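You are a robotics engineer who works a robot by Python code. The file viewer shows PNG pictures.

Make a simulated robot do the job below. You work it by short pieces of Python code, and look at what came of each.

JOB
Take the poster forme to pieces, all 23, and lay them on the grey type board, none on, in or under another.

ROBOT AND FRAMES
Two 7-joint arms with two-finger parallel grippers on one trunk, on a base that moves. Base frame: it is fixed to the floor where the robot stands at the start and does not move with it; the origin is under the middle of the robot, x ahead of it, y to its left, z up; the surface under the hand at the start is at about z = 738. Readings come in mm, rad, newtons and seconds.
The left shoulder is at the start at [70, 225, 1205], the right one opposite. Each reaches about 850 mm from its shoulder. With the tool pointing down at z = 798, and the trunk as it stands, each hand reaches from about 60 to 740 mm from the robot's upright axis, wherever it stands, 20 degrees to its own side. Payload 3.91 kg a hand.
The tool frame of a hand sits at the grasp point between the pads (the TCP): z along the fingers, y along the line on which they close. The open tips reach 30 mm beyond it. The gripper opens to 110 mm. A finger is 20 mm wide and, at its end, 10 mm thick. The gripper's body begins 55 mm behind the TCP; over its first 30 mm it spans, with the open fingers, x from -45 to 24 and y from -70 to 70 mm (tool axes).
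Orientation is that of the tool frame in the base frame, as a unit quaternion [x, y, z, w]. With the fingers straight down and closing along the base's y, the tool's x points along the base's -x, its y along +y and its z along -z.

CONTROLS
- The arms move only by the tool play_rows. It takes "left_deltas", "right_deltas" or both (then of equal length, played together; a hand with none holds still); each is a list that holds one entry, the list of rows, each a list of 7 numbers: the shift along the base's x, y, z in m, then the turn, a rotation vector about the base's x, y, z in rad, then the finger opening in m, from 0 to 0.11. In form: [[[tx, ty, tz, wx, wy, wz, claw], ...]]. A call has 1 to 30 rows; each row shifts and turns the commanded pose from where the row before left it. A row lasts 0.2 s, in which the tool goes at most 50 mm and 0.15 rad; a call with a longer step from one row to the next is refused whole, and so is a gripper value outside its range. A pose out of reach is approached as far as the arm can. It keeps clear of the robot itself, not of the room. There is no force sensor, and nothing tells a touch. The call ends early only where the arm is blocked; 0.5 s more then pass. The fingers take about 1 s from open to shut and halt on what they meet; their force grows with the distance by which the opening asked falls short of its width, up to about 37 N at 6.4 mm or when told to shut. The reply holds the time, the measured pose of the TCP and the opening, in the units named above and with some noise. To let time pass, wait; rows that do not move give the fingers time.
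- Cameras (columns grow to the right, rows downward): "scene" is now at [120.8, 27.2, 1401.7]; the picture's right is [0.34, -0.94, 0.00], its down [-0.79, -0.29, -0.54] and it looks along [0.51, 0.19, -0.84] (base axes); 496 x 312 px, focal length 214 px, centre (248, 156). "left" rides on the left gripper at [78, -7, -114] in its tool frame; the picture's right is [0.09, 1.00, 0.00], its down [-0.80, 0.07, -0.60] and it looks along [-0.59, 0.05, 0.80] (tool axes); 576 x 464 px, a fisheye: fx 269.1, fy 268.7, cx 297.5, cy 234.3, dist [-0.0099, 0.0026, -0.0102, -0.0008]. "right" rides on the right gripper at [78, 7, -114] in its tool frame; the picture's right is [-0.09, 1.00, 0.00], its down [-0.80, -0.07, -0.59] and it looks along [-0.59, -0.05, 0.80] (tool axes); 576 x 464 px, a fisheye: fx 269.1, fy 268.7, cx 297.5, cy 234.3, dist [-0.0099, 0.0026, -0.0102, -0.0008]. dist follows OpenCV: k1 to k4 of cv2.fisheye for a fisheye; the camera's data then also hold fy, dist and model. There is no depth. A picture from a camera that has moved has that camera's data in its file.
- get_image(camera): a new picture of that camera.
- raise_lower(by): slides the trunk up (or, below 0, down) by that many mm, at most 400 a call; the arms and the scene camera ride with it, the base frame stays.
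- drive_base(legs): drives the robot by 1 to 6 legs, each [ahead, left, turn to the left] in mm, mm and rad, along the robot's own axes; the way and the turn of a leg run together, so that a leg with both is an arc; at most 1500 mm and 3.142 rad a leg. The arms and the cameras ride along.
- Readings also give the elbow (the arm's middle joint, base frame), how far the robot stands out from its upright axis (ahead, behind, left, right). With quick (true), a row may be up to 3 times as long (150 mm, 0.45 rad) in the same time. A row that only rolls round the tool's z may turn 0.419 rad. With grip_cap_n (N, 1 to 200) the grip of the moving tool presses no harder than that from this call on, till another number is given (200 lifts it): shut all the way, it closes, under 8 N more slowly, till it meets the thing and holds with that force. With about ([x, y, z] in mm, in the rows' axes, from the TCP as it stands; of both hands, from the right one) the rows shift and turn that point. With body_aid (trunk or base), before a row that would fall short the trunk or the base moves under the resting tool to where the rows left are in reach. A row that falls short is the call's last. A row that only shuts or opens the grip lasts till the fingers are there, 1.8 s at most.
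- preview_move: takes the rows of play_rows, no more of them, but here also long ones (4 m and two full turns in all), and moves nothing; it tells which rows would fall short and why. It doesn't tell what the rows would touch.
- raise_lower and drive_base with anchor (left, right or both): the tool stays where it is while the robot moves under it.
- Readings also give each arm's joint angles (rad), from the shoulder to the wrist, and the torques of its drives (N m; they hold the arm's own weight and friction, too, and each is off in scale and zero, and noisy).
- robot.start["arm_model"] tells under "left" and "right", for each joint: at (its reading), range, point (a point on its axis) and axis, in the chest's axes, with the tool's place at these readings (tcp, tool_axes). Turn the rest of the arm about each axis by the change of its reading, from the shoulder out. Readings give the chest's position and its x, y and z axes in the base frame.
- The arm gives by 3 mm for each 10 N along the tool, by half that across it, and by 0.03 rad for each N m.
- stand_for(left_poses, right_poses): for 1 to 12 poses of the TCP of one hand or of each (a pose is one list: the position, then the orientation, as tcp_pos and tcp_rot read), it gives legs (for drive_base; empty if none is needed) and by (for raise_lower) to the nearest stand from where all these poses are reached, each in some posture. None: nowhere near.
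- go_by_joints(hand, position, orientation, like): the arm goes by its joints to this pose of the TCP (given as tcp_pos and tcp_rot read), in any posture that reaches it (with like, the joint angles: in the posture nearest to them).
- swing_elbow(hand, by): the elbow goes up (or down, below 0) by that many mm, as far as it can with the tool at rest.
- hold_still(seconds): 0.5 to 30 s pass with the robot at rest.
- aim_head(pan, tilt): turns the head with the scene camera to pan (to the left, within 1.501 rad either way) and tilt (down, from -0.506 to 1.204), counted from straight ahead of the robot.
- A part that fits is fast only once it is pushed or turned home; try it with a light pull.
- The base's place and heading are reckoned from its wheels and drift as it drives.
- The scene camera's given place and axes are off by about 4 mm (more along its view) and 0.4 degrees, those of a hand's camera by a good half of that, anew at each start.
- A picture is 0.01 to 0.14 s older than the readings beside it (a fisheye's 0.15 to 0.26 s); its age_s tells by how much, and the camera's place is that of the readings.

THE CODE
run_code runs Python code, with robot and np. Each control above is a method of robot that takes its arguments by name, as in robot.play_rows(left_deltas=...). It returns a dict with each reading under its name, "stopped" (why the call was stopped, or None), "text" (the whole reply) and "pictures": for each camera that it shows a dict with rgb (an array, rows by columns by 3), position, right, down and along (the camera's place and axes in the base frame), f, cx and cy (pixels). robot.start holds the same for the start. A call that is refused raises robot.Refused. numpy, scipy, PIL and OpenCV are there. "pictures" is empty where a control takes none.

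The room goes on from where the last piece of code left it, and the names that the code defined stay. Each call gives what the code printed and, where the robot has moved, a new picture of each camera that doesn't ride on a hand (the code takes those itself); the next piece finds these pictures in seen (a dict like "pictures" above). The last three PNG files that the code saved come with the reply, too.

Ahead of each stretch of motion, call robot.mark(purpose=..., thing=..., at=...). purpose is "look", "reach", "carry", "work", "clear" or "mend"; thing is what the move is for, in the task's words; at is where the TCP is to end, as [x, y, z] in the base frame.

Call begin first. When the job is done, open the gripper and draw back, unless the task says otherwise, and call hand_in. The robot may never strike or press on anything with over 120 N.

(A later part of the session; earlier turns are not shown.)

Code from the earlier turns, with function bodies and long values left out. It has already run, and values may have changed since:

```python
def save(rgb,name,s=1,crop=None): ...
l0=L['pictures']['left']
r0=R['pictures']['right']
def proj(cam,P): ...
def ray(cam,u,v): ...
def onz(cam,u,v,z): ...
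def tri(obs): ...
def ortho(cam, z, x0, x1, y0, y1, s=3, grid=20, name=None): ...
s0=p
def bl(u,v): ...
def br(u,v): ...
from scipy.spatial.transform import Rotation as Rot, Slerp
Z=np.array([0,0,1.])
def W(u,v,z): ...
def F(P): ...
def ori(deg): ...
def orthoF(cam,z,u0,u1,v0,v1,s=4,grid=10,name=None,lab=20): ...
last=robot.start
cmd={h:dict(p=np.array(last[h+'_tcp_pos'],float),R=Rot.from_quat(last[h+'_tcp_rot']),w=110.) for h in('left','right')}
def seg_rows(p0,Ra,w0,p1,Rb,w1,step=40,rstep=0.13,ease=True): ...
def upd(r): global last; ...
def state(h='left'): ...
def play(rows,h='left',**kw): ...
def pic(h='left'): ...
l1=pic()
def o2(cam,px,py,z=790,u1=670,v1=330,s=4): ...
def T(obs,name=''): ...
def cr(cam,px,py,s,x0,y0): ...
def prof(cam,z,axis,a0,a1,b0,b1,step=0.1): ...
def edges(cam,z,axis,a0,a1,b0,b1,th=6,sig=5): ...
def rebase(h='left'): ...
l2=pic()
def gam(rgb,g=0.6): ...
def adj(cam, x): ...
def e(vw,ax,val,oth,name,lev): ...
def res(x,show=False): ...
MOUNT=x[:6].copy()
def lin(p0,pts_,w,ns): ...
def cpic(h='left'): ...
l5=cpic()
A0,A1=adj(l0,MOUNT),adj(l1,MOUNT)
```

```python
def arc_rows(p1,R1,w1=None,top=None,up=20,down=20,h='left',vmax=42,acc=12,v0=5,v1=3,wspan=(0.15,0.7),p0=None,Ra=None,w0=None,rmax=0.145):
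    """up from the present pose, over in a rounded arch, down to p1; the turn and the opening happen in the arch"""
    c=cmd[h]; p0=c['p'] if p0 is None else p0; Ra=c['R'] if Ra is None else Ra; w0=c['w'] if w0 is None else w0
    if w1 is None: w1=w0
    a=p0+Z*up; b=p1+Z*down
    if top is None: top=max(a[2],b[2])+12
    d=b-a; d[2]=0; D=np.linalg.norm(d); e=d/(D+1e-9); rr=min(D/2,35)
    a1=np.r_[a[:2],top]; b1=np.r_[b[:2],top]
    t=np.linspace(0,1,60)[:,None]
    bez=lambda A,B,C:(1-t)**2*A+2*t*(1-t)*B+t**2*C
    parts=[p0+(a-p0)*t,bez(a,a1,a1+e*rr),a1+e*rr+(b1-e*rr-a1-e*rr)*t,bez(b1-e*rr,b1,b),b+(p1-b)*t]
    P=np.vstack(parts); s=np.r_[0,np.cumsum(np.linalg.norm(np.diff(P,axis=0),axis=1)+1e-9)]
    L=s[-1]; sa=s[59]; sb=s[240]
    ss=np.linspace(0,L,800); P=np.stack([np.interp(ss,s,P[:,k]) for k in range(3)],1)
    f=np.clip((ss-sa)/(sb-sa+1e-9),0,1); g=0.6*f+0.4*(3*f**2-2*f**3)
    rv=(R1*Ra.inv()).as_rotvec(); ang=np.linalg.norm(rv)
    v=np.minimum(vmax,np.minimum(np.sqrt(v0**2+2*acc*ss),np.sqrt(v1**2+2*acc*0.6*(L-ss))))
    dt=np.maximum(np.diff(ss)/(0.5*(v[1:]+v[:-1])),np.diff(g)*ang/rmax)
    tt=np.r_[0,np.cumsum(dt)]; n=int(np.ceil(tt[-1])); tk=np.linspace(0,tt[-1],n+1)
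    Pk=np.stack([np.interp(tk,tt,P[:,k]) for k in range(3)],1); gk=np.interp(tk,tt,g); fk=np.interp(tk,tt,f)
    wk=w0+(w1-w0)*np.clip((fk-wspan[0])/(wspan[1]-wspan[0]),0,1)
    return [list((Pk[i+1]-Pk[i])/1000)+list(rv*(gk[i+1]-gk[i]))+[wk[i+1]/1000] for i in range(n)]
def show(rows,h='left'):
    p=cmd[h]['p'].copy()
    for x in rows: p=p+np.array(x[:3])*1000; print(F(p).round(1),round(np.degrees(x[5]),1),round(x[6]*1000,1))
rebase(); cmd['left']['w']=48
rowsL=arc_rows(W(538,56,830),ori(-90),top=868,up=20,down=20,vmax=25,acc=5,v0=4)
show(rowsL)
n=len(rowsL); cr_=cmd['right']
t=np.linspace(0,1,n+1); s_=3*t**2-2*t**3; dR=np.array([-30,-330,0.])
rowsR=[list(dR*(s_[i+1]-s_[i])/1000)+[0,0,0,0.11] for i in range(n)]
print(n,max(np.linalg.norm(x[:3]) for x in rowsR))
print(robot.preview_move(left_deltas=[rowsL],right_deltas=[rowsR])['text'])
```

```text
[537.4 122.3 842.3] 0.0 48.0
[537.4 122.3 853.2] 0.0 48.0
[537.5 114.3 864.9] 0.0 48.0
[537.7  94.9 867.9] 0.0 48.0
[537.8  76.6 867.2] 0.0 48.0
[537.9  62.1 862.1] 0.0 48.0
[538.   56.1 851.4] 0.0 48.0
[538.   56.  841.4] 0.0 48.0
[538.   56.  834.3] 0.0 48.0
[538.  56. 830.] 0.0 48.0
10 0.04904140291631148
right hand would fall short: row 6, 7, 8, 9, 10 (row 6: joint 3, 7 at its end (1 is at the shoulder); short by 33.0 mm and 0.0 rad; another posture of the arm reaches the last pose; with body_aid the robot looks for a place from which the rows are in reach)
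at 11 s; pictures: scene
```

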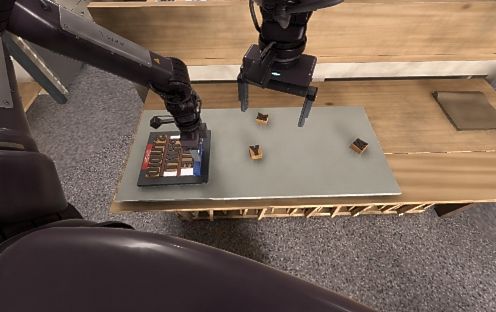

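```python
for dR,an in [((-30,-330,0),0.7),((-30,-330,0),-0.7),((0,-330,-40),0.5),((0,-330,-40),-0.5)]:
    dR=np.array(dR,float)
    rowsR=[list(dR*(s_[i+1]-s_[i])/1000)+[0,0,an*(s_[i+1]-s_[i]),0.11] for i in range(n)]
    print(dR,an,robot.preview_move(left_deltas=[rowsL],right_deltas=[rowsR])['text'])
```

```text
[ -30. -330.    0.] 0.7 right hand would fall short: row 5, 6, 7, 8, 9, 10 (row 5: joint 3, 7 at its end (1 is at the shoulder); short by 48.0 mm and 0.105 rad; another posture of the arm reaches the last pose; with body_aid the robot looks for a place from which the rows are in reach)
[ -30. -330.    0.] -0.7 every row is in reach
[   0. -330.  -40.] 0.5 right hand would fall short: row 5, 6, 7, 8, 9, 10 (row 5: joint 3, 7 at its end (1 is at the shoulder); short by 41.0 mm and 0.07 rad; another posture of the arm reaches the last pose; with body_aid the robot looks for a place from which the rows are in reach)
[   0. -330.  -40.] -0.5 right hand would fall short: row 8, 9, 10 (row 8: joint 3, 7 at its end (1 is at the shoulder); short by 12.0 mm and 0.017 rad; the last pose is in reach with the trunk moved by -50.0 mm; with body_aid the robot looks for a place from which the rows are in reach)
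at 11 s; pictures: scene
```

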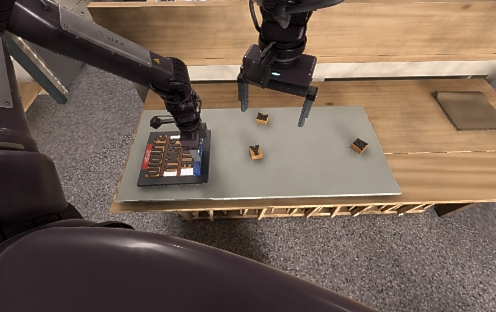

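```python
dR=np.array([-30,-330,0.]); an=-0.7
rowsR=[list(dR*(s_[i+1]-s_[i])/1000)+[0,0,an*(s_[i+1]-s_[i]),0.11] for i in range(n)]
robot.mark(purpose='carry',thing='quoin',at=list(W(538,56,819)))
r=robot.play_rows(left_deltas=[[list(map(float,x)) for x in rowsL]],right_deltas=[[list(map(float,x)) for x in rowsR]]); upd(r)
cmd['left']['p']=W(538,56,830)
print(state()); print(state('right'))
l6=cpic(); save(gam(l6['rgb'],0.8),'a.png',4,(130,0,470,280))
orthoF(l6,787,420,660,30,200,s=4.5,name='b.png');
```

```text
left uvz [537.2  56.2 830.7] rot [  0.1   0.  -89.9] w 59.3 t 14.1 q [-1.13  2.54  0.52  1.77 -0.74  0.21  1.46]
right uvz [ 277.8 -382.2 1106.1] rot [ -0.3   0.1 -62.7] w 110.2 t 14.1 q [ 2.73  0.8  -2.4   2.1  -1.33  0.67 -2.96]
at 14 s; pictures: scene, a.png, b.png
```

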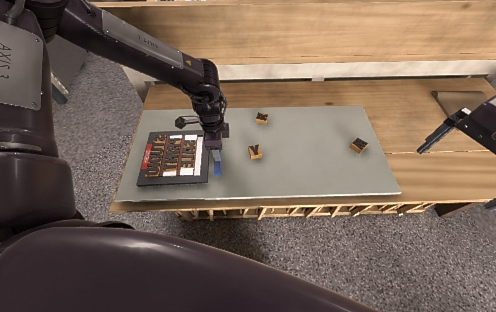

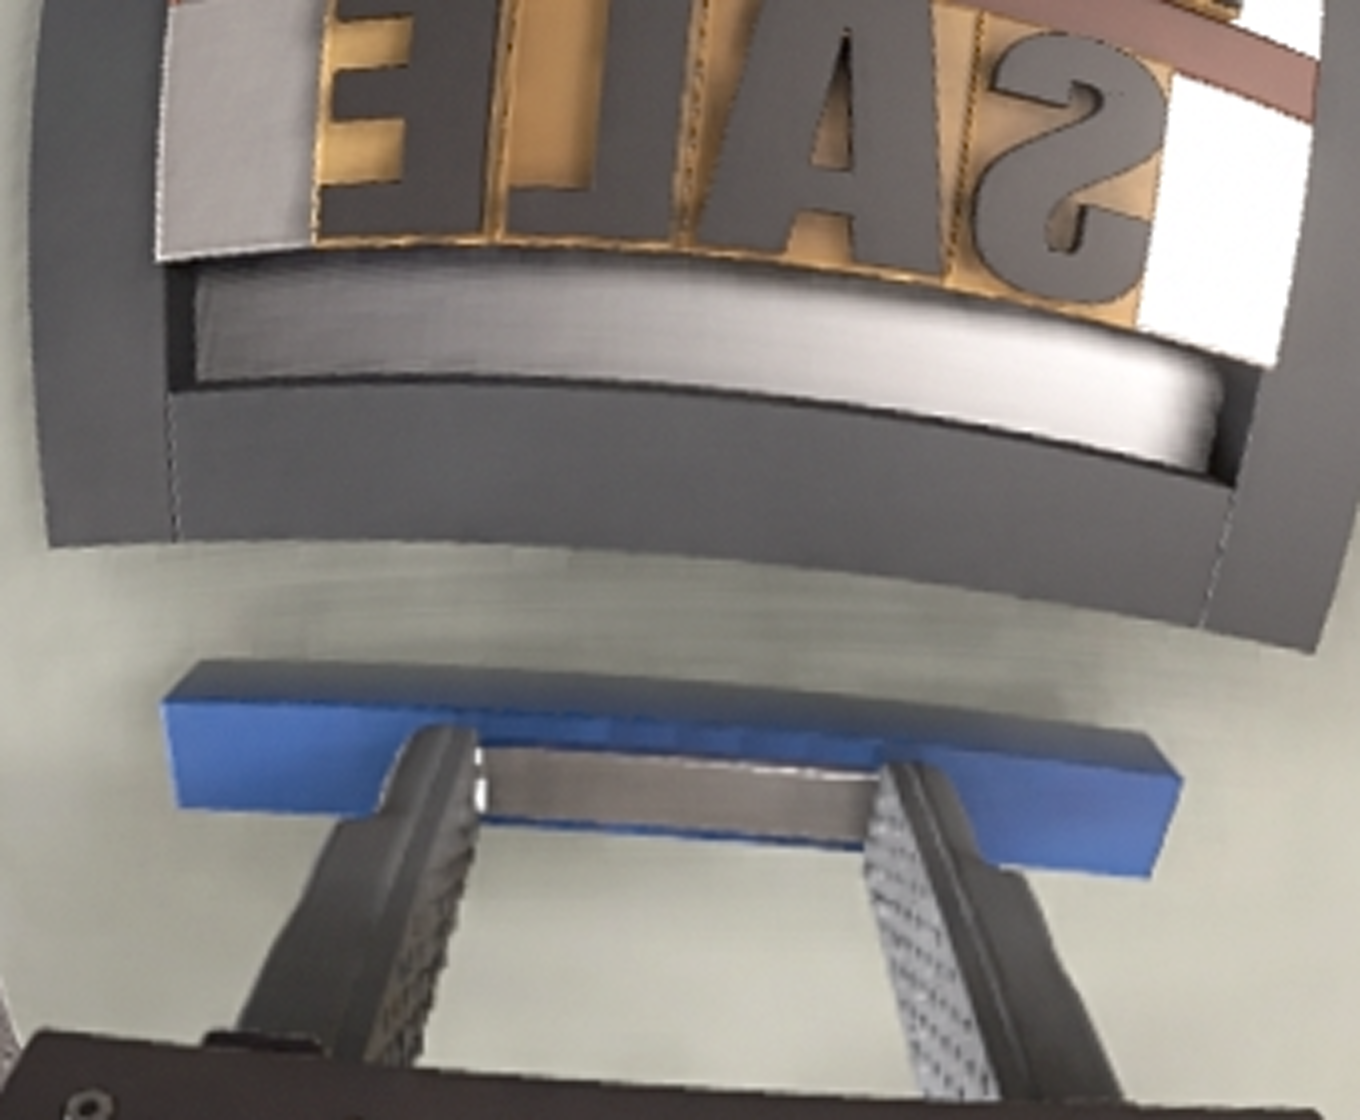

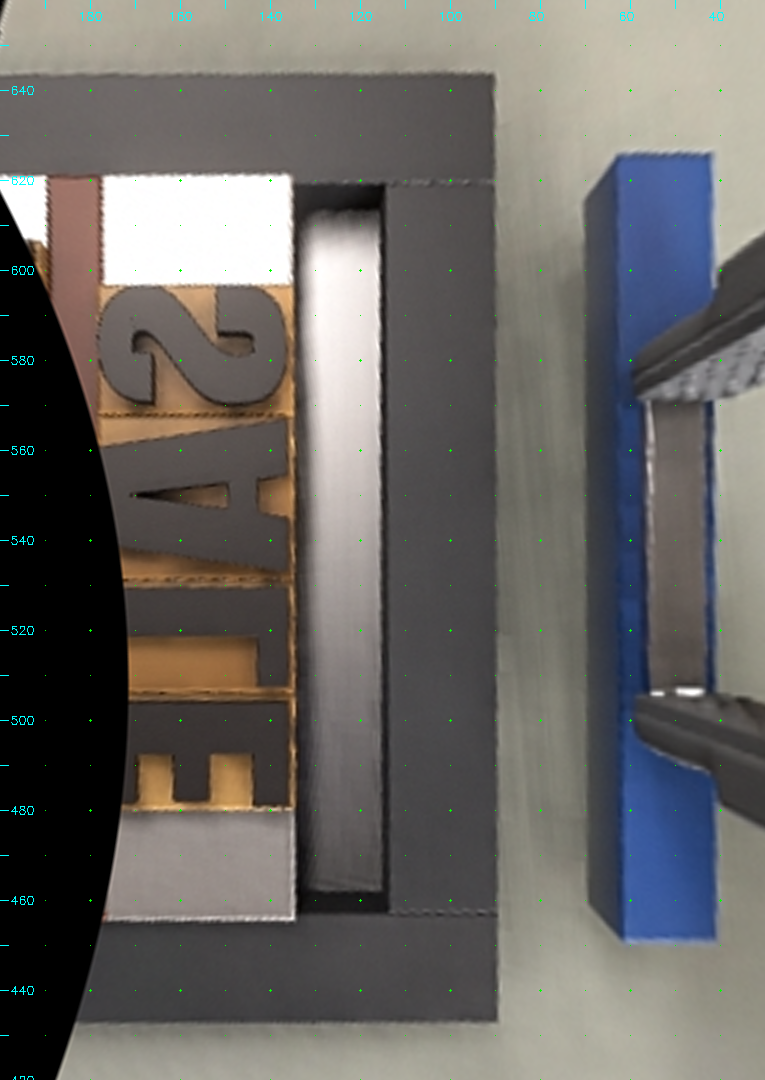

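```python
rebase(); c=cmd['left']
down=[[0,0,d/1000,0,0,0,0.048] for d in(-6,-4,-2.7)]
print(robot.preview_move(left_deltas=[down])['text'])
def long_rows(wps,h='left'):
    p=cmd[h]['p'].copy(); Ra=cmd[h]['R']; rows=[]
    for (u,v,z,d) in wps:
        q=W(u,v,z); Rb=ori(d); rows.append([float(a) for a in list((q-p)/1000)+list((Rb*Ra.inv()).as_rotvec())+[0.05]]); p=q; Ra=Rb
    return rows
def pv(wps): return robot.preview_move(left_deltas=[long_rows(wps)])['text']
for slot in [(417,47),(417,-21),(417,-157),(470,-143),(538,-14),(620,-75),(735,-15),(735,325),(682,150)]:
    print(slot,pv([(538,56,860,-90),(495,156,860,-180),(495,156,820,-180),(495,156,860,-180),(*slot,860,-180),(*slot,815,-180)]))
```

```text
every row is in reach
(417, 47) every row is in reach
(417, -21) left hand would fall short: row 5, 6 (row 5: joint 1, 2 at its end (1 is at the shoulder); short by 14.0 mm and 0.0 rad; another posture of the arm reaches the last pose; with body_aid the robot looks for a place from which the rows are in reach)
(417, -157) left hand would fall short: row 5, 6 (row 5: joint 1, 2 at its end (1 is at the shoulder); short by 155.0 mm and 0.0 rad; another posture of the arm reaches the last pose; with body_aid the robot looks for a place from which the rows are in reach)
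(470, -143) left hand would fall short: row 5, 6 (row 5: joint 1, 2 at its end (1 is at the shoulder); short by 140.0 mm and 0.0 rad; another posture of the arm reaches the last pose; with body_aid the robot looks for a place from which the rows are in reach)
(538, -14) left hand would fall short: row 5, 6 (row 5: joint 1, 2 at its end (1 is at the shoulder); short by 25.0 mm and 0.0 rad; another posture of the arm reaches the last pose; with body_aid the robot looks for a place from which the rows are in reach)
(620, -75) left hand would fall short: row 5, 6 (row 5: joint 1, 2 at its end (1 is at the shoulder); short by 116.0 mm and 0.0 rad; another posture of the arm reaches the last pose; with body_aid the robot looks for a place from which the rows are in reach)
(735, -15) left hand would fall short: row 5, 6 (row 5: joint 1, 2 at its end (1 is at the shoulder); short by 142.0 mm and 0.0 rad; another posture of the arm reaches the last pose; with body_aid the robot looks for a place from which the rows are in reach)
(735, 325) left hand would fall short: row 5, 6 (row 5: joint 1 at its end (1 is at the shoulder); short by 40.0 mm and 0.0 rad; another posture of the arm reaches the last pose; with body_aid the robot looks for a place from which the rows are in reach)
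(682, 150) left hand would fall short: row 5, 6 (row 5: joint 1, 2 at its end (1 is at the shoulder); short by 4.0 mm and 0.0 rad; another posture of the arm reaches the last pose; with body_aid the robot looks for a place from which the rows are in reach)
at 14 s; pictures: scene
```

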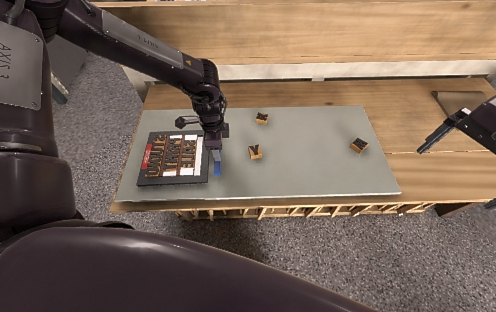

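```python
r=play(down); print(state(),F(cmd['left']['p']),last['left_joint torques'])
am=robot.start['arm_model']['left']; AT=np.array(am['at']); RG=np.array(am['range']); PT=np.array(am['point']); AX=np.array(am['axis'])
def fk(q):
    Rm=np.eye(3); t=np.zeros(3); org=[]; axs=[]
    for i in range(7):
        org.append(Rm@PT[i]+t); axs.append(Rm@AX[i])
        Ri=Rot.from_rotvec(AX[i]/np.linalg.norm(AX[i])*(q[i]-AT[i])).as_matrix()
        t=t+Rm@(PT[i]-Ri@PT[i]); Rm=Rm@Ri
    return Rm@np.array(am['tcp'])+t, Rm@np.array(am['tool_axes']).T, np.array(org), np.array(axs)
chest=np.array(last['chest position']); q0=np.array(last['left_joint angles'])
print(fk(q0)[0]+chest,last['left_tcp_pos'],fk(q0)[2][3]+chest,last['left_elbow'])
from scipy.optimize import minimize
def best(p,Rw,dz,qi):
    tgt=p-chest-Z*dz; Rw=Rw.as_matrix()
    def con(y):
        a,B,_,_=fk(y[:7]); return np.r_[(a-tgt)/300,Rot.from_matrix(B@Rw.T).as_rotvec()]
    s=minimize(lambda y:-y[7],np.r_[qi,0],constraints=[dict(type='eq',fun=con),dict(type='ineq',fun=lambda y:np.r_[y[:7]-RG[:,0]-y[7],RG[:,1]-y[:7]-y[7]])],method='SLSQP',options=dict(maxiter=60))
    return s.x[7] if np.abs(con(s.x)).max()<1e-3 else -9, s.x[:7]
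for dz in (0,-100,-200,-260):
    print('dz',dz)
    for slot in [(495,156),(610,270),(470,270),(417,47),(417,-21),(417,-157),(538,-14),(620,-75),(735,-15),(735,120),(735,325)]:
        m,q=best(W(*slot,815),ori(-180),dz,np.r_[q0[:6],0]); print('  ',slot,round(m,2),q.round(2))
```

```text
left uvz [539.4  56.7 818.9] rot [  0.1  -0.1 -90. ] w 59.3 t 15.1 q [-1.15  2.56  0.5   1.74 -0.7   0.21  1.46] [537.21764676  56.24099933 818.        ] [15.34, 2.17, 5.45, -1.13, -0.21, -0.09, 0.1]
[474.8081649  259.16127303 822.59988495] [475.7, 260.5, 818.9] [ 311.40191252  379.51011964 1293.78541802] [309.3, 383.0, 1291.6]
dz 0
   (495, 156) 0.19 [-0.96  2.37  0.18  1.96 -0.58  0.11 -0.24]
   (610, 270) 0.12 [-1.03  2.41 -0.05  1.5  -0.34  0.46 -0.43]
   (470, 270) 0.54 [-0.49  1.79 -0.13  1.97 -0.92 -0.04 -0.75]
   (417, 47) 0.01 [-1.14  2.55  0.52  2.11 -0.71 -0.04  0.12]
   (417, -21) -0.11 [-1.27  2.68  0.73  1.98 -0.82  0.    0.22]
   (417, -157) -0.39 [-1.54  2.95  1.1   1.57 -1.11  0.04  0.2 ]
   (538, -14) -0.13 [-1.28  2.69  0.66  1.61 -0.78  0.24 -0.04]
   (620, -75) -0.33 [-1.49  2.9   0.82  1.04 -0.95  0.42 -0.27]
   (735, -15) -0.49 [-1.61  3.05  0.17  0.5  -0.32  1.    0.03]
   (735, 120) -0.29 [-1.44  2.84 -0.03  0.84 -0.02  0.86  0.08]
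   (735, 325) -0.35 [-1.5   2.5  -0.04  0.7  -0.01  0.93 -0.26]
dz -100
   (495, 156) 0.44 [-0.68  2.12  0.35  2.07 -1.03  0.19 -0.34]
   (610, 270) 0.41 [-0.74  2.16  0.2   1.57 -0.94  0.43 -0.76]
   (470, 270) 0.4 [ 0.04  1.96 -0.41  2.12 -1.07  0.15 -0.68]
   (417, 47) 0.22 [-0.93  2.35  0.72  2.25 -1.02  0.12  0.13]
   (417, -21) 0.04 [-1.11  2.52  0.94  2.11 -1.08  0.15  0.24]
   (417, -157) -0.3 [-1.45  2.87  1.34  1.67 -1.36  0.1   0.22]
   (538, -14) 0.01 [-1.14  2.55  0.86  1.71 -1.07  0.29 -0.1 ]
   (620, -75) -0.23 [-1.38  2.79  1.08  1.12 -1.26  0.35 -0.39]
   (735, -15) -0.45 [-1.37  3.02  0.33  0.67 -0.68  1.01 -0.26]
   (735, 120) -0.13 [-1.28  2.7   0.46  0.86 -0.89  0.81 -0.62]
   (735, 325) -0.01 [-1.16  2.52 -0.18  0.91 -0.11  0.99 -0.34]
dz -200
   (495, 156) 0.35 [-0.32  2.22  0.26  2.12 -1.12  0.45 -0.33]
   (610, 270) 0.34 [-0.48  2.23  0.15  1.58 -1.13  0.57 -0.82]
   (470, 270) 0.35 [ 0.2   2.2  -0.35  2.17 -1.12  0.44 -0.65]
   (417, 47) 0.22 [-0.72  2.27  0.89  2.29 -1.25  0.39  0.12]
   (417, -21) 0.13 [-1.    2.44  1.18  2.14 -1.34  0.36  0.22]
   (417, -157) -0.28 [-1.35  2.85  1.54  1.68 -1.58  0.22  0.21]
   (538, -14) 0.08 [-1.07  2.48  1.11  1.7  -1.38  0.37 -0.19]
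   (620, -75) -0.21 [-1.36  2.77  1.41  1.02 -1.61  0.21 -0.54]
   (735, -15) -0.47 [-1.16  3.04  0.24  0.76 -0.68  1.15 -0.24]
   (735, 120) -0.16 [-1.21  2.72  0.64  0.67 -1.34  0.8  -0.98]
   (735, 325) 0.08 [-1.07  2.49  0.14  0.74 -0.98  1.05 -1.05]
dz -260
   (495, 156) 0.27 [-0.18  2.29  0.27  2.09 -1.19  0.62 -0.37]
   (610, 270) 0.25 [-0.39  2.31  0.12  1.54 -1.21  0.69 -0.88]
   (470, 270) -0.63 [ 3.6   1.45 -3.19  2.04 -1.89  0.28 -0.78]
   (417, 47) 0.24 [-0.47  2.33  0.81  2.27 -1.23  0.61  0.11]
   (417, -21) 0.11 [-0.8   2.46  1.16  2.12 -1.36  0.55  0.2 ]
   (417, -157) -0.3 [-1.18  2.86  1.53  1.65 -1.61  0.38  0.18]
   (538, -14) 0.04 [-0.9   2.53  1.06  1.67 -1.43  0.52 -0.22]
   (620, -75) -0.25 [-1.26  2.82  1.43  0.93 -1.72  0.26 -0.6 ]
   (735, -15) -0.5 [-1.04  3.07  0.1   0.8  -0.45  1.28 -0.05]
   (735, 120) -0.24 [-1.04  2.81  0.31  0.77 -1.15  1.09 -0.83]
   (735, 325) 0.0 [-1.    2.56 -0.    0.69 -1.01  1.22 -1.09]
at 15 s; pictures: scene
```

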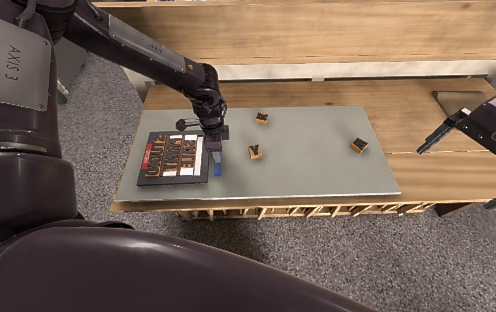

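```python
slots=[(495,156),(610,270),(470,270),(417,47),(417,-21),(417,-157),(538,-14),(620,-75),(735,-15),(735,120),(735,325),(682,325)]
for dz in (0,-100,-200):
    print('other branch dz',dz)
    for slot in slots:
        m,q=best(W(*slot,815),ori(-180),dz,np.array([1.8,0.6,-2.0,1.8,-1.0,0.3,0])); print('  ',slot,round(m,2),q.round(2))
for (bx,by,dz) in [(60,-150,-130),(100,-220,-130),(140,-200,-130)]:
    print('base',bx,by,dz,'F',F([bx,by,0]).round())
    print([ (slot,round(float(best(W(*slot,815)-np.array([bx,by,0]),ori(-180),dz,np.r_[-0.6,2.1,0.3,1.9,-0.9,0.3,0])[0]),2)) for slot in slots])
```

```text
other branch dz 0
   (495, 156) 0.38 [ 1.71  1.18 -2.19  1.9  -1.09 -0.1  -0.5 ]
   (610, 270) 0.38 [ 1.68  1.17 -2.18  1.38 -1.08  0.14 -0.95]
   (470, 270) 0.54 [-0.49  1.79 -0.13  1.97 -0.92 -0.04 -0.75]
   (417, 47) 0.39 [ 1.67  0.86 -2.17  2.07 -1.07 -0.18 -0.03]
   (417, -21) 0.41 [ 1.68  0.61 -2.15  1.95 -1.05 -0.1   0.12]
   (417, -157) 0.44 [ 1.67  0.15 -2.13  1.58 -1.03  0.09  0.25]
   (538, -14) 0.42 [ 1.67  0.59 -2.15  1.56 -1.05  0.09 -0.21]
   (620, -75) 0.4 [ 1.59  0.28 -2.17  1.   -1.07  0.33 -0.38]
   (735, -15) -0.26 [ 1.4   0.05 -2.82  0.25 -0.65  1.06 -0.29]
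   (735, 120) 0.28 [ 1.42  0.34 -2.28  0.32 -1.12  0.65 -0.99]
   (735, 325) 0.04 [ 1.35  0.6  -2.53  0.21 -0.91  0.95 -1.12]
   (682, 325) 0.39 [ 1.55  0.97 -2.18  0.85 -1.08  0.39 -1.19]
other branch dz -100
   (495, 156) 0.19 [ 2.17  1.22 -2.38  2.04 -1.28  0.08 -0.42]
   (610, 270) 0.18 [ 2.1   1.21 -2.38  1.49 -1.28  0.21 -0.94]
   (470, 270) 0.4 [ 0.04  1.96 -0.41  2.12 -1.07  0.15 -0.68]
   (417, 47) 0.28 [ 2.03  0.9  -2.21  2.24 -1.19  0.07  0.09]
   (417, -21) 0.37 [ 2.02  0.62 -2.19  2.11 -1.09  0.14  0.24]
   (417, -157) 0.44 [ 1.96  0.17 -2.13  1.74 -1.03  0.31  0.36]
   (538, -14) 0.35 [ 1.96  0.61 -2.22  1.7  -1.12  0.27 -0.13]
   (620, -75) 0.33 [ 1.84  0.31 -2.23  1.16 -1.13  0.46 -0.31]
   (735, -15) -0.1 [ 1.63  0.07 -2.66  0.37 -1.05  1.01 -0.62]
   (735, 120) 0.24 [ 1.72  0.47 -2.33  0.66 -1.23  0.62 -0.93]
   (735, 325) 0.11 [ 1.6   0.65 -2.45  0.29 -1.28  0.83 -1.41]
   (682, 325) 0.22 [ 1.9   1.02 -2.35  0.99 -1.25  0.41 -1.21]
other branch dz -200
   (495, 156) 0.05 [ 2.59  1.15 -2.52  2.08 -1.42  0.33 -0.4 ]
   (610, 270) 0.01 [ 2.45  1.14 -2.55  1.5  -1.45  0.34 -0.96]
   (470, 270) 0.35 [ 0.2   2.2  -0.35  2.17 -1.12  0.44 -0.65]
   (417, 47) 0.22 [ 2.42  0.88 -2.25  2.29 -1.25  0.39  0.12]
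   (417, -21) 0.35 [ 2.35  0.62 -2.2   2.17 -1.12  0.44  0.27]
   (417, -157) 0.44 [ 2.24  0.18 -2.12  1.79 -1.02  0.56  0.4 ]
   (538, -14) 0.29 [ 2.24  0.58 -2.28  1.74 -1.18  0.49 -0.11]
   (620, -75) 0.26 [ 2.07  0.28 -2.3   1.2  -1.2   0.65 -0.31]
   (735, -15) -0.22 [ 1.84  0.07 -2.79  0.49 -1.09  1.17 -0.62]
   (735, 120) 0.1 [ 1.91  0.42 -2.47  0.64 -1.37  0.78 -1.01]
   (735, 325) -0.21 [ 1.85  0.62 -2.78  0.39 -1.35  1.04 -1.43]
   (682, 325) 0.05 [ 2.18  0.95 -2.52  0.97 -1.42  0.52 -1.27]
base 60 -150 -130 F [  -3. -162.    0.]
[((495, 156), 0.47), ((610, 270), 0.49), ((470, 270), 0.45), ((417, 47), 0.16), ((417, -21), 0.16), ((417, -157), 0.15), ((538, -14), 0.38), ((620, -75), 0.13), ((735, -15), -0.09), ((735, 120), 0.04), ((735, 325), -9.0), ((682, 325), 0.11)]
base 100 -220 -130 F [   7. -242.    0.]
[((495, 156), 0.47), ((610, 270), 0.53), ((470, 270), 0.46), ((417, 47), 0.2), ((417, -21), 0.13), ((417, -157), 0.18), ((538, -14), 0.45), ((620, -75), 0.29), ((735, -15), 0.04), ((735, 120), 0.08), ((735, 325), -9.0), ((682, 325), -3.37)]
base 140 -200 -130 F [  52. -239.    0.]
[((495, 156), 0.42), ((610, 270), 0.54), ((470, 270), 0.38), ((417, 47), 0.06), ((417, -21), -0.02), ((417, -157), 0.03), ((538, -14), 0.39), ((620, -75), 0.38), ((735, -15), 0.18), ((735, 120), 0.25), ((735, 325), -0.41), ((682, 325), -0.22)]
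at 15 s; pictures: none, as the robot has not moved
```

```python
m,qa=best(W(539,56,890),ori(-90),0,q0); print(m,qa.round(2))
for zz in (890,):
    m,qb=best(W(581,156,zz),ori(-180),0,np.array([1.8,0.9,-2.0,1.8,-1.0,0.3,0])); print(m,qb.round(2))
    for t_ in np.linspace(0,1,11):
        a,B,org,_=fk(qa+(qb-qa)*t_); print(round(t_,1),F(a+chest).round(),B[:,2].round(2),(org[3]+chest).round())
for slot in [(685,325),(685,-15),(622,-143),(576,-211),(417,-225),(473,264),(605,264)]:
    print(slot,[ (round(float(m),2),q.round(2).tolist()) for m,q in [best(W(*slot,z),ori(-180),0,np.array([1.7,0.9,-2.1,1.6,-1.0,0.1,-0.4])) for z in(815,)]])
```

```text
0.1212035802347568 [-1.03  2.44  0.62  1.81 -0.92  0.27  1.4 ]
0.28145369225453515 [ 1.96  1.04 -2.28  1.66 -1.18  0.16 -0.59]
0.0 [539.  56. 890.] [-0. -0. -1.] [ 283.  406. 1314.]
0.1 [594. 174. 939.] [ 0.08  0.11 -0.99] [ 222.  440. 1346.]
0.2 [602. 273. 965.] [ 0.12  0.14 -0.98] [ 159.  470. 1350.]
0.3 [581. 337. 957.] [ 0.13  0.1  -0.99] [ 107.  494. 1329.]
0.4 [556. 354. 923.] [ 0.13 -0.   -0.99] [  74.  511. 1289.]
0.5 [537. 328. 881.] [ 0.13 -0.13 -0.98] [  67.  520. 1244.]
0.6 [528. 274. 849.] [ 0.11 -0.25 -0.96] [  84.  522. 1205.]
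0.7 [526. 214. 834.] [ 0.06 -0.31 -0.95] [ 119.  518. 1183.]
0.8 [532. 166. 836.] [ 0.01 -0.29 -0.96] [ 162.  508. 1184.]
0.9 [549. 145. 854.] [-0.02 -0.19 -0.98] [ 202.  492. 1210.]
1.0 [581. 156. 890.] [-0.  0. -1.] [ 229.  473. 1257.]
(685, 325) [(0.39, [1.55, 0.95, -2.18, 0.82, -1.08, 0.4, -1.2])]
(685, -15) [(0.37, [1.52, 0.27, -2.2, 0.67, -1.1, 0.46, -0.64])]
(622, -143) [(0.36, [1.51, 0.0, -2.21, 0.64, -1.11, 0.46, -0.41])]
(576, -211) [(0.22, [1.53, -0.18, -2.34, 0.63, -1.03, 0.58, -0.19])]
(417, -225) [(0.36, [1.59, -0.04, -2.06, 1.29, -1.11, 0.15, 0.19])]
(473, 264) [(0.32, [1.8, 1.56, -2.25, 1.94, -1.15, -0.15, -0.83])]
(605, 264) [(0.38, [1.69, 1.18, -2.18, 1.41, -1.08, 0.13, -0.93])]
at 15 s; pictures: none, as the robot has not moved
```

```python
slots=[(495,156),(581,156),(605,264),(473,264),(417,47),(417,-89),(417,-157),(470,-143),(538,-14),(576,-143),(622,-75),(685,-15),(685,120),(685,257),(685,325)]
print(slots)
for (bu,bv,th,dz) in [(0,0,-25,-80),(0,0,-35,-80),(0,0,-45,-60),(30,-50,-30,-80),(30,-100,-20,-80),(40,0,-35,-80),(30,-50,-35,0),(0,0,-45,0)]:
    Rb=Rot.from_euler('z',th,degrees=True); b=W(bu,bv,0)
    out=[]
    for slot in slots:
        m,q=best(Rb.inv().apply(W(*slot,815)-b),Rb.inv()*ori(-180),dz,np.r_[-0.6,2.1,0.3,1.7,-0.9,0.3,-0.3]); out.append((round(float(m),2),round(float(q[1]),1)))
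    print((bu,bv,th,dz),out)
```

```text
[(495, 156), (581, 156), (605, 264), (473, 264), (417, 47), (417, -89), (417, -157), (470, -143), (538, -14), (576, -143), (622, -75), (685, -15), (685, 120), (685, 257), (685, 325)]
(0, 0, -25, -80) [(0.28, 2.1), (0.54, 2.0), (0.5, 2.1), (0.18, 2.4), (0.0, 2.1), (0.22, 2.2), (0.14, 2.4), (0.21, 2.4), (0.46, 2.0), (0.18, 2.4), (0.29, 2.3), (0.32, 2.2), (0.57, 2.0), (0.61, 2.0), (0.63, 1.9)]
(0, 0, -35, -80) [(0.18, 2.4), (0.39, 2.2), (0.32, 2.2), (0.17, 2.4), (-0.14, 0.9), (0.13, 1.7), (0.27, 2.1), (0.37, 2.0), (0.38, 1.9), (0.43, 2.1), (0.53, 2.0), (0.56, 2.0), (0.58, 2.0), (0.54, 2.0), (0.55, 2.0)]
(0, 0, -45, -60) [(0.17, 2.4), (-2.04, 2.2), (-6.17, 8.7), (-12.09, 14.7), (-0.0, 2.6), (-0.02, 1.3), (0.2, 1.7), (0.3, 1.8), (0.37, 2.1), (0.58, 2.0), (0.59, 2.0), (0.61, 2.0), (0.5, 2.1), (-2.61, 1.2), (-2.79, 2.4)]
(30, -50, -30, -80) [(-9.0, 2.5), (0.35, 2.2), (0.3, 2.3), (-12.47, 13.0), (-0.16, 0.8), (0.01, 1.7), (0.14, 2.1), (0.24, 1.9), (0.29, 1.9), (0.47, 2.1), (0.54, 2.0), (0.56, 2.0), (0.56, 2.0), (0.53, 2.0), (0.54, 2.0)]
(30, -100, -20, -80) [(0.3, 2.3), (0.49, 2.1), (0.48, 2.1), (-9.0, -30.3), (-0.04, 2.2), (0.03, 1.8), (0.14, 2.2), (0.25, 2.1), (0.34, 1.9), (0.34, 2.2), (0.48, 2.1), (0.5, 2.1), (0.58, 2.0), (0.62, 1.9), (0.66, 1.9)]
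(40, 0, -35, -80) [(0.1, 2.5), (-11.28, 2.4), (-9.0, 0.8), (-12.24, 14.8), (-0.15, 0.9), (0.03, 1.8), (0.18, 2.2), (0.27, 2.0), (0.26, 1.9), (0.46, 2.1), (0.54, 2.0), (0.56, 2.0), (0.53, 2.0), (0.44, 2.1), (0.42, 2.1)]
(30, -50, -35, 0) [(0.34, 2.2), (0.45, 2.1), (-2.35, 1.2), (-7.54, 0.4), (0.04, 2.1), (0.15, 1.4), (0.2, 2.4), (0.3, 2.2), (0.4, 1.9), (0.35, 2.2), (0.67, 1.9), (0.7, 1.9), (0.68, 1.9), (0.62, 1.9), (-11.12, 13.7)]
(0, 0, -45, 0) [(0.38, 2.2), (-2.13, 2.0), (-17.45, 20.0), (-9.0, 1.4), (0.08, 2.2), (0.15, 1.3), (0.29, 2.0), (0.32, 1.6), (0.47, 2.0), (0.57, 1.8), (0.7, 1.9), (0.73, 1.8), (0.62, 1.9), (-3.28, 0.9), (0.68, 1.7)]
at 15 s; pictures: none, as the robot has not moved
```

```python
slots=[(493,156),(581,156),(605,264),(473,264),(465,210),(420,1),(470,1),(620,1),(470,-75),(620,-75),(538,-130),(682,-15),(735,-15),(735,120),(735,325)]
print(slots)
def best2(p,Rw,dz):
    res=[best(p,Rw,dz,np.array(q)) for q in ([-0.6,2.1,0.3,1.7,-0.9,0.3,-0.3],[-0.8,2.0,0.0,1.9,-0.4,0.0,-0.6])]
    return max(res,key=lambda a:a[0])
for (bu,bv,th,dz) in [(0,0,-20,0),(0,0,-25,0),(0,0,-30,0),(0,0,-35,0),(0,0,-20,-60),(0,0,-25,-50),(0,0,-30,-40),(-20,-30,-28,-40)]:
    Rb=Rot.from_euler('z',th,degrees=True); b=W(bu,bv,0)
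    out=[]
    for slot in slots:
        m,q=best2(Rb.inv().apply(W(*slot,815)-b),Rb.inv()*ori(-180),dz); out.append(round(float(m),2))
    print((bu,bv,th,dz),out)
```

```text
[(493, 156), (581, 156), (605, 264), (473, 264), (465, 210), (420, 1), (470, 1), (620, 1), (470, -75), (620, -75), (538, -130), (682, -15), (735, -15), (735, 120), (735, 325)]
(0, 0, -20, 0) [0.43, 0.69, 0.71, 0.46, 0.39, 0.23, 0.25, 0.14, 0.09, 0.02, -0.01, 0.01, -0.13, -0.0, 0.1]
(0, 0, -25, 0) [0.41, 0.68, 0.67, 0.42, 0.37, 0.22, 0.35, 0.24, 0.17, 0.1, 0.07, 0.08, -0.06, 0.1, 0.43]
(0, 0, -30, 0) [0.4, 0.65, 0.58, 0.38, 0.33, 0.21, 0.34, 0.4, 0.27, 0.19, 0.15, 0.18, 0.02, 0.27, 0.63]
(0, 0, -35, 0) [0.35, 0.55, 0.51, 0.41, 0.34, 0.18, 0.31, 0.69, 0.37, 0.31, 0.25, 0.35, 0.13, 0.66, 0.85]
(0, 0, -20, -60) [0.32, 0.59, 0.59, 0.35, 0.28, 0.16, 0.31, 0.31, 0.23, 0.15, 0.1, 0.16, 0.04, 0.22, 0.36]
(0, 0, -25, -50) [0.32, 0.59, 0.56, 0.26, 0.29, 0.14, 0.28, 0.43, 0.32, 0.23, 0.18, 0.25, 0.11, 0.32, 0.59]
(0, 0, -30, -40) [0.33, 0.56, 0.49, 0.24, 0.26, 0.12, 0.26, 0.6, 0.34, 0.33, 0.26, 0.35, 0.17, 0.51, 0.78]
(-20, -30, -28, -40) [0.41, 0.59, 0.56, 0.28, 0.29, 0.16, 0.31, 0.59, 0.38, 0.32, 0.28, 0.3, 0.11, 0.32, 0.33]
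at 15 s; pictures: none, as the robot has not moved
```

```python
r3=pic('right'); save(r3['rgb'],'a.png',2); print(last['right_elbow'],last['stands out'])
```

```text
[171.2, -430.8, 1396.9] [536.0, 265.0, 462.0, 510.0]
at 15 s; pictures: a.png
```

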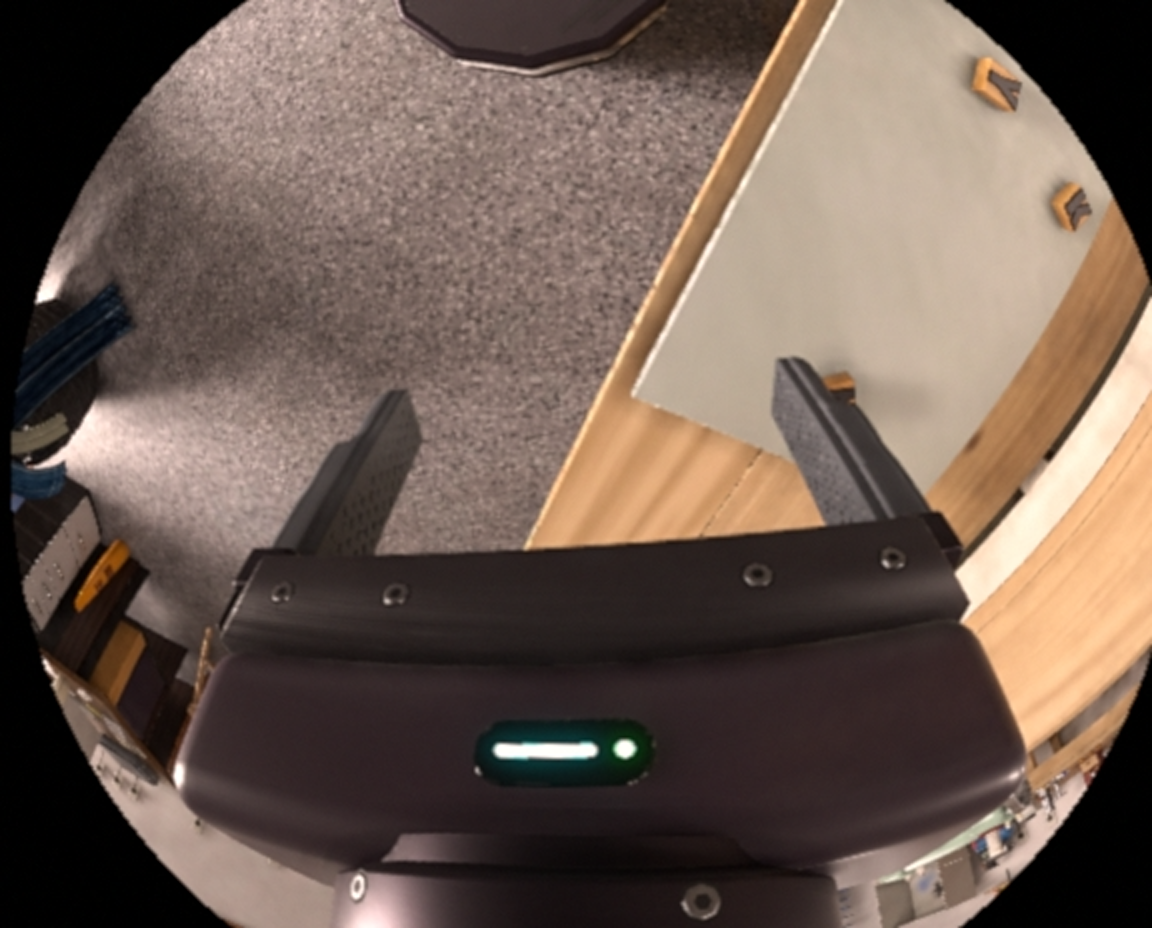

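```python
for o in [cr(r3,99,385,2,0,0),cr(r3,70,310,2,0,0),cr(r3,60,462,2,0,0),cr(l2,155,620,2,0,0),cr(l2,100,560,2,0,0)]:
    P=onz(*o,20); print(P.round(),np.hypot(*P[:2]).round())
P,e_=tri([cr(r3,122,305,2,0,0),cr(l2,146,562,2,0,0)]); print(P.round(),np.hypot(*P[:2]).round(),e_)
save(r3['rgb'],'a.png',8,(0,120,100,280)); save(l2['rgb'],'b.png',8,(0,250,110,400))
```

```text
[ -543. -1817.    20.] 1896.0
[ -788. -1626.    20.] 1807.0
[ -748. -2498.    20.] 2608.0
[ -558. -1857.    20.] 1939.0
[ -830. -1604.    20.] 1806.0
[ -544. -1451.   -11.] 1550.0 [array([-0.3, -0.3]), array([0.4, 0.1])]
at 15 s; pictures: a.png, b.png
```

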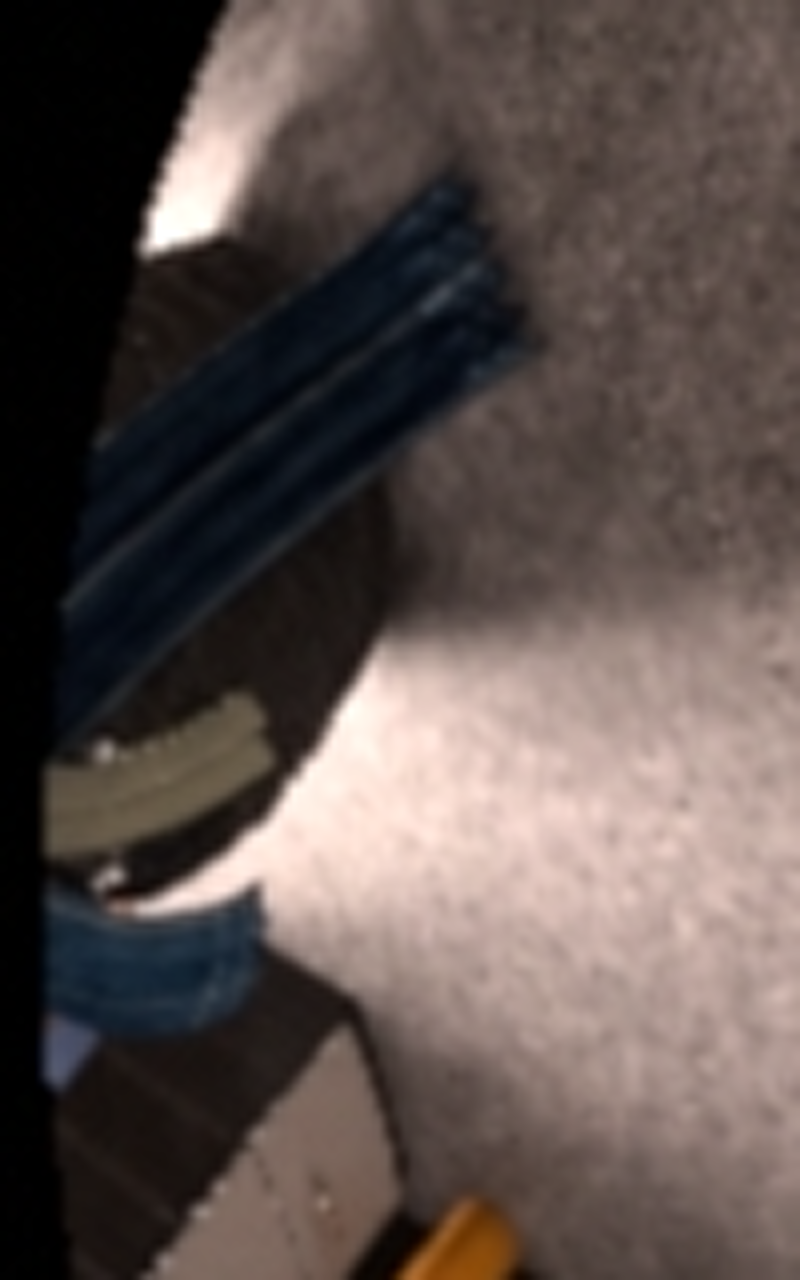

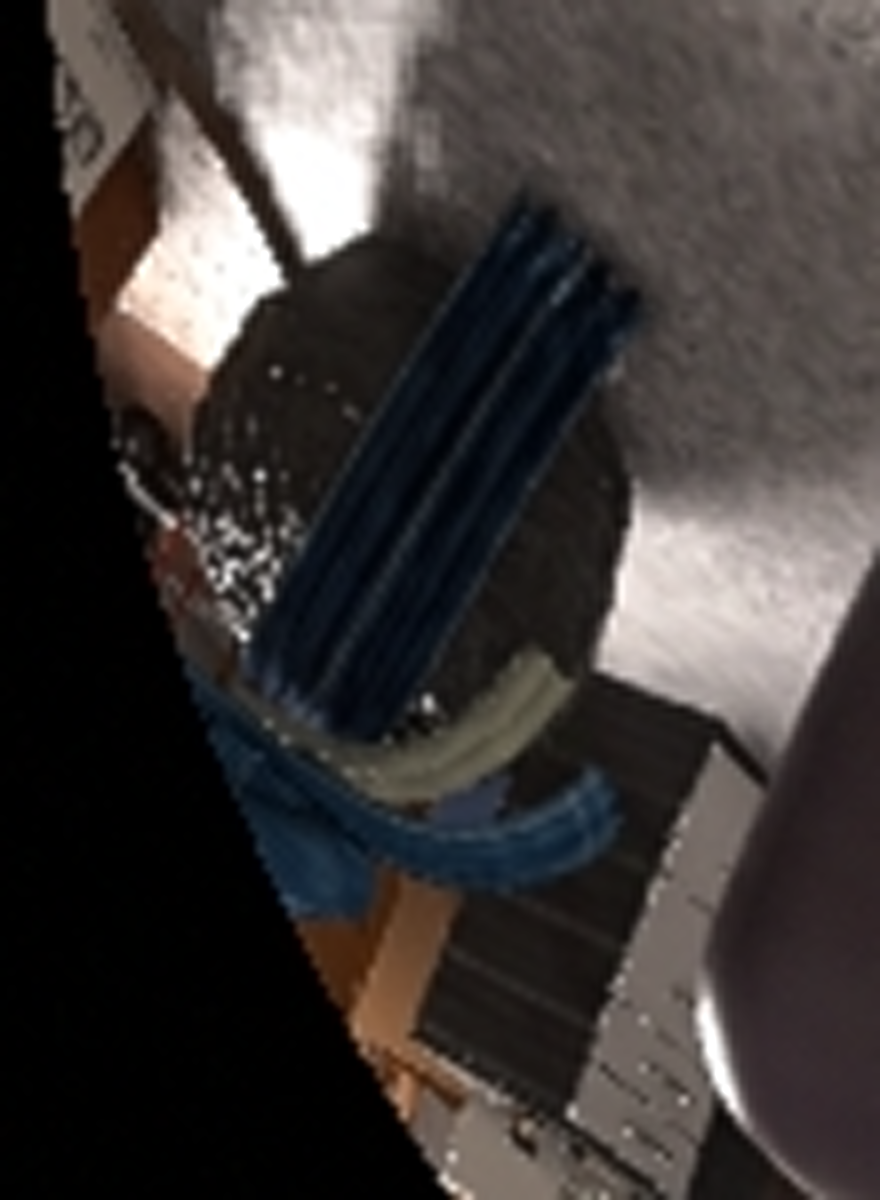

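```python
robot.mark(purpose='clear',thing='quoin',at=list(W(539,56,840)))
r=play([[0,0,0,0,0,0,0.072]]); print(state())
rebase()
robot.mark(purpose='reach',thing='letter S of SALE',at=list(W(581,156,822)))
rows=arc_rows(W(581,156,858),ori(-180),top=866,up=18,down=0,v0=6,v1=5)
for i,x in enumerate(rows): x[6]=0.072 if i<3 else 0.044
show(rows)
pvr=robot.preview_move(left_deltas=[[list(map(float,x)) for x in rows]])['text']; print(pvr)
if 'every row' in pvr:
    r=play(rows); print(state())
    l7=cpic(); save(gam(l7['rgb'],0.8),'a.png',2)
    r=robot.drive_base(legs=[[0,0,-0.576]],anchor='left'); upd(r); print(r['text']); print(state())
    r=robot.aim_head(pan=1.08,tilt=0.99); upd(r); print(state())
    l8=cpic(); orthoF(l8,791.4,420,660,30,320,s=4,name='b.png')
```

```text
left uvz [539.2  56.9 818.7] rot [  0.1   0.  -89.9] w 72.3 t 15.8 q [-1.15  2.56  0.5   1.74 -0.7   0.21  1.46]
[539.2  56.9 830.3] -0.0 72.0
[539.8  58.3 847.5] -5.4 72.0
[542.5  64.6 858.3] -8.1 72.0
[546.3  73.6 863.7] -8.1 44.0
[550.2  82.9 865.7] -8.1 44.0
[554.   91.9 866. ] -8.1 44.0
[557.7 100.7 866. ] -8.1 44.0
[561.4 109.6 866. ] -8.1 44.0
[565.3 118.7 866. ] -8.1 44.0
[569.3 128.3 866. ] -8.1 44.0
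[573.8 138.9 865.4] -8.1 44.0
[578.7 150.7 863.2] -7.8 44.0
[581. 156. 858.] -4.0 44.0
every row is in reach
left uvz [579.4 156.9 856.6] rot [  -0.3   -0.2 -179.9] w 44.1 t 18.9 q [-0.94  2.4   0.27  1.73 -0.69  0.33 -0.34]
time: 24.0
left_tcp_pos: [472.1, 370.5, 856.3]
left_tcp_rot: [0.98, 0.198, -0.003, 0.002]
left_gripper_width: 44.1
left_joint angles: [0.04, 2.215, -1.152, 1.983, -0.38, 0.272, -0.443]
left_joint torques: [3.08, 15.16, 3.05, -1.82, -0.03, -0.03, 0.04]
left_elbow: [317.2, 361.4, 1368.7]
right_tcp_pos: [207.9, -422.7, 1105.7]
right_tcp_rot: [0.593, 0.806, -0.001, -0.002]
right_gripper_width: 110.2
right_joint angles: [2.724, 0.799, -2.403, 2.087, -1.326, 0.674, -2.969]
right_joint torques: [11.07, -4.2, 6.31, -3.76, 0.04, 0.38, 0.0]
right_elbow: [-87.4, -454.4, 1396.2]
trunk travel left (down, up): [-698.0, 242.0]
robot x, y, heading: [4.2, 2.4, -0.571]
stands out: [459.0, 265.0, 662.0, 508.0]
chest position: [3.7, -0.9, 1202.8]
chest axes: [[0.8418, -0.5397, -0.0024], [0.5397, 0.8418, -0.0011], [0.0026, -0.0004, 1.0]]
head pan, tilt: [0.349, 0.991]
left uvz [578.5 159.6 856.3] rot [  -0.5   -0.5 -179.9] w 44.1 t 24.0 q [ 0.04  2.22 -1.15  1.98 -0.38  0.27 -0.44]
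left uvz [578.6 159.6 856.4] rot [  -0.5   -0.5 -179.9] w 44.1 t 25.5 q [ 0.04  2.22 -1.15  1.98 -0.38  0.27 -0.44]
at 25 s; pictures: scene, a.png, b.png
```

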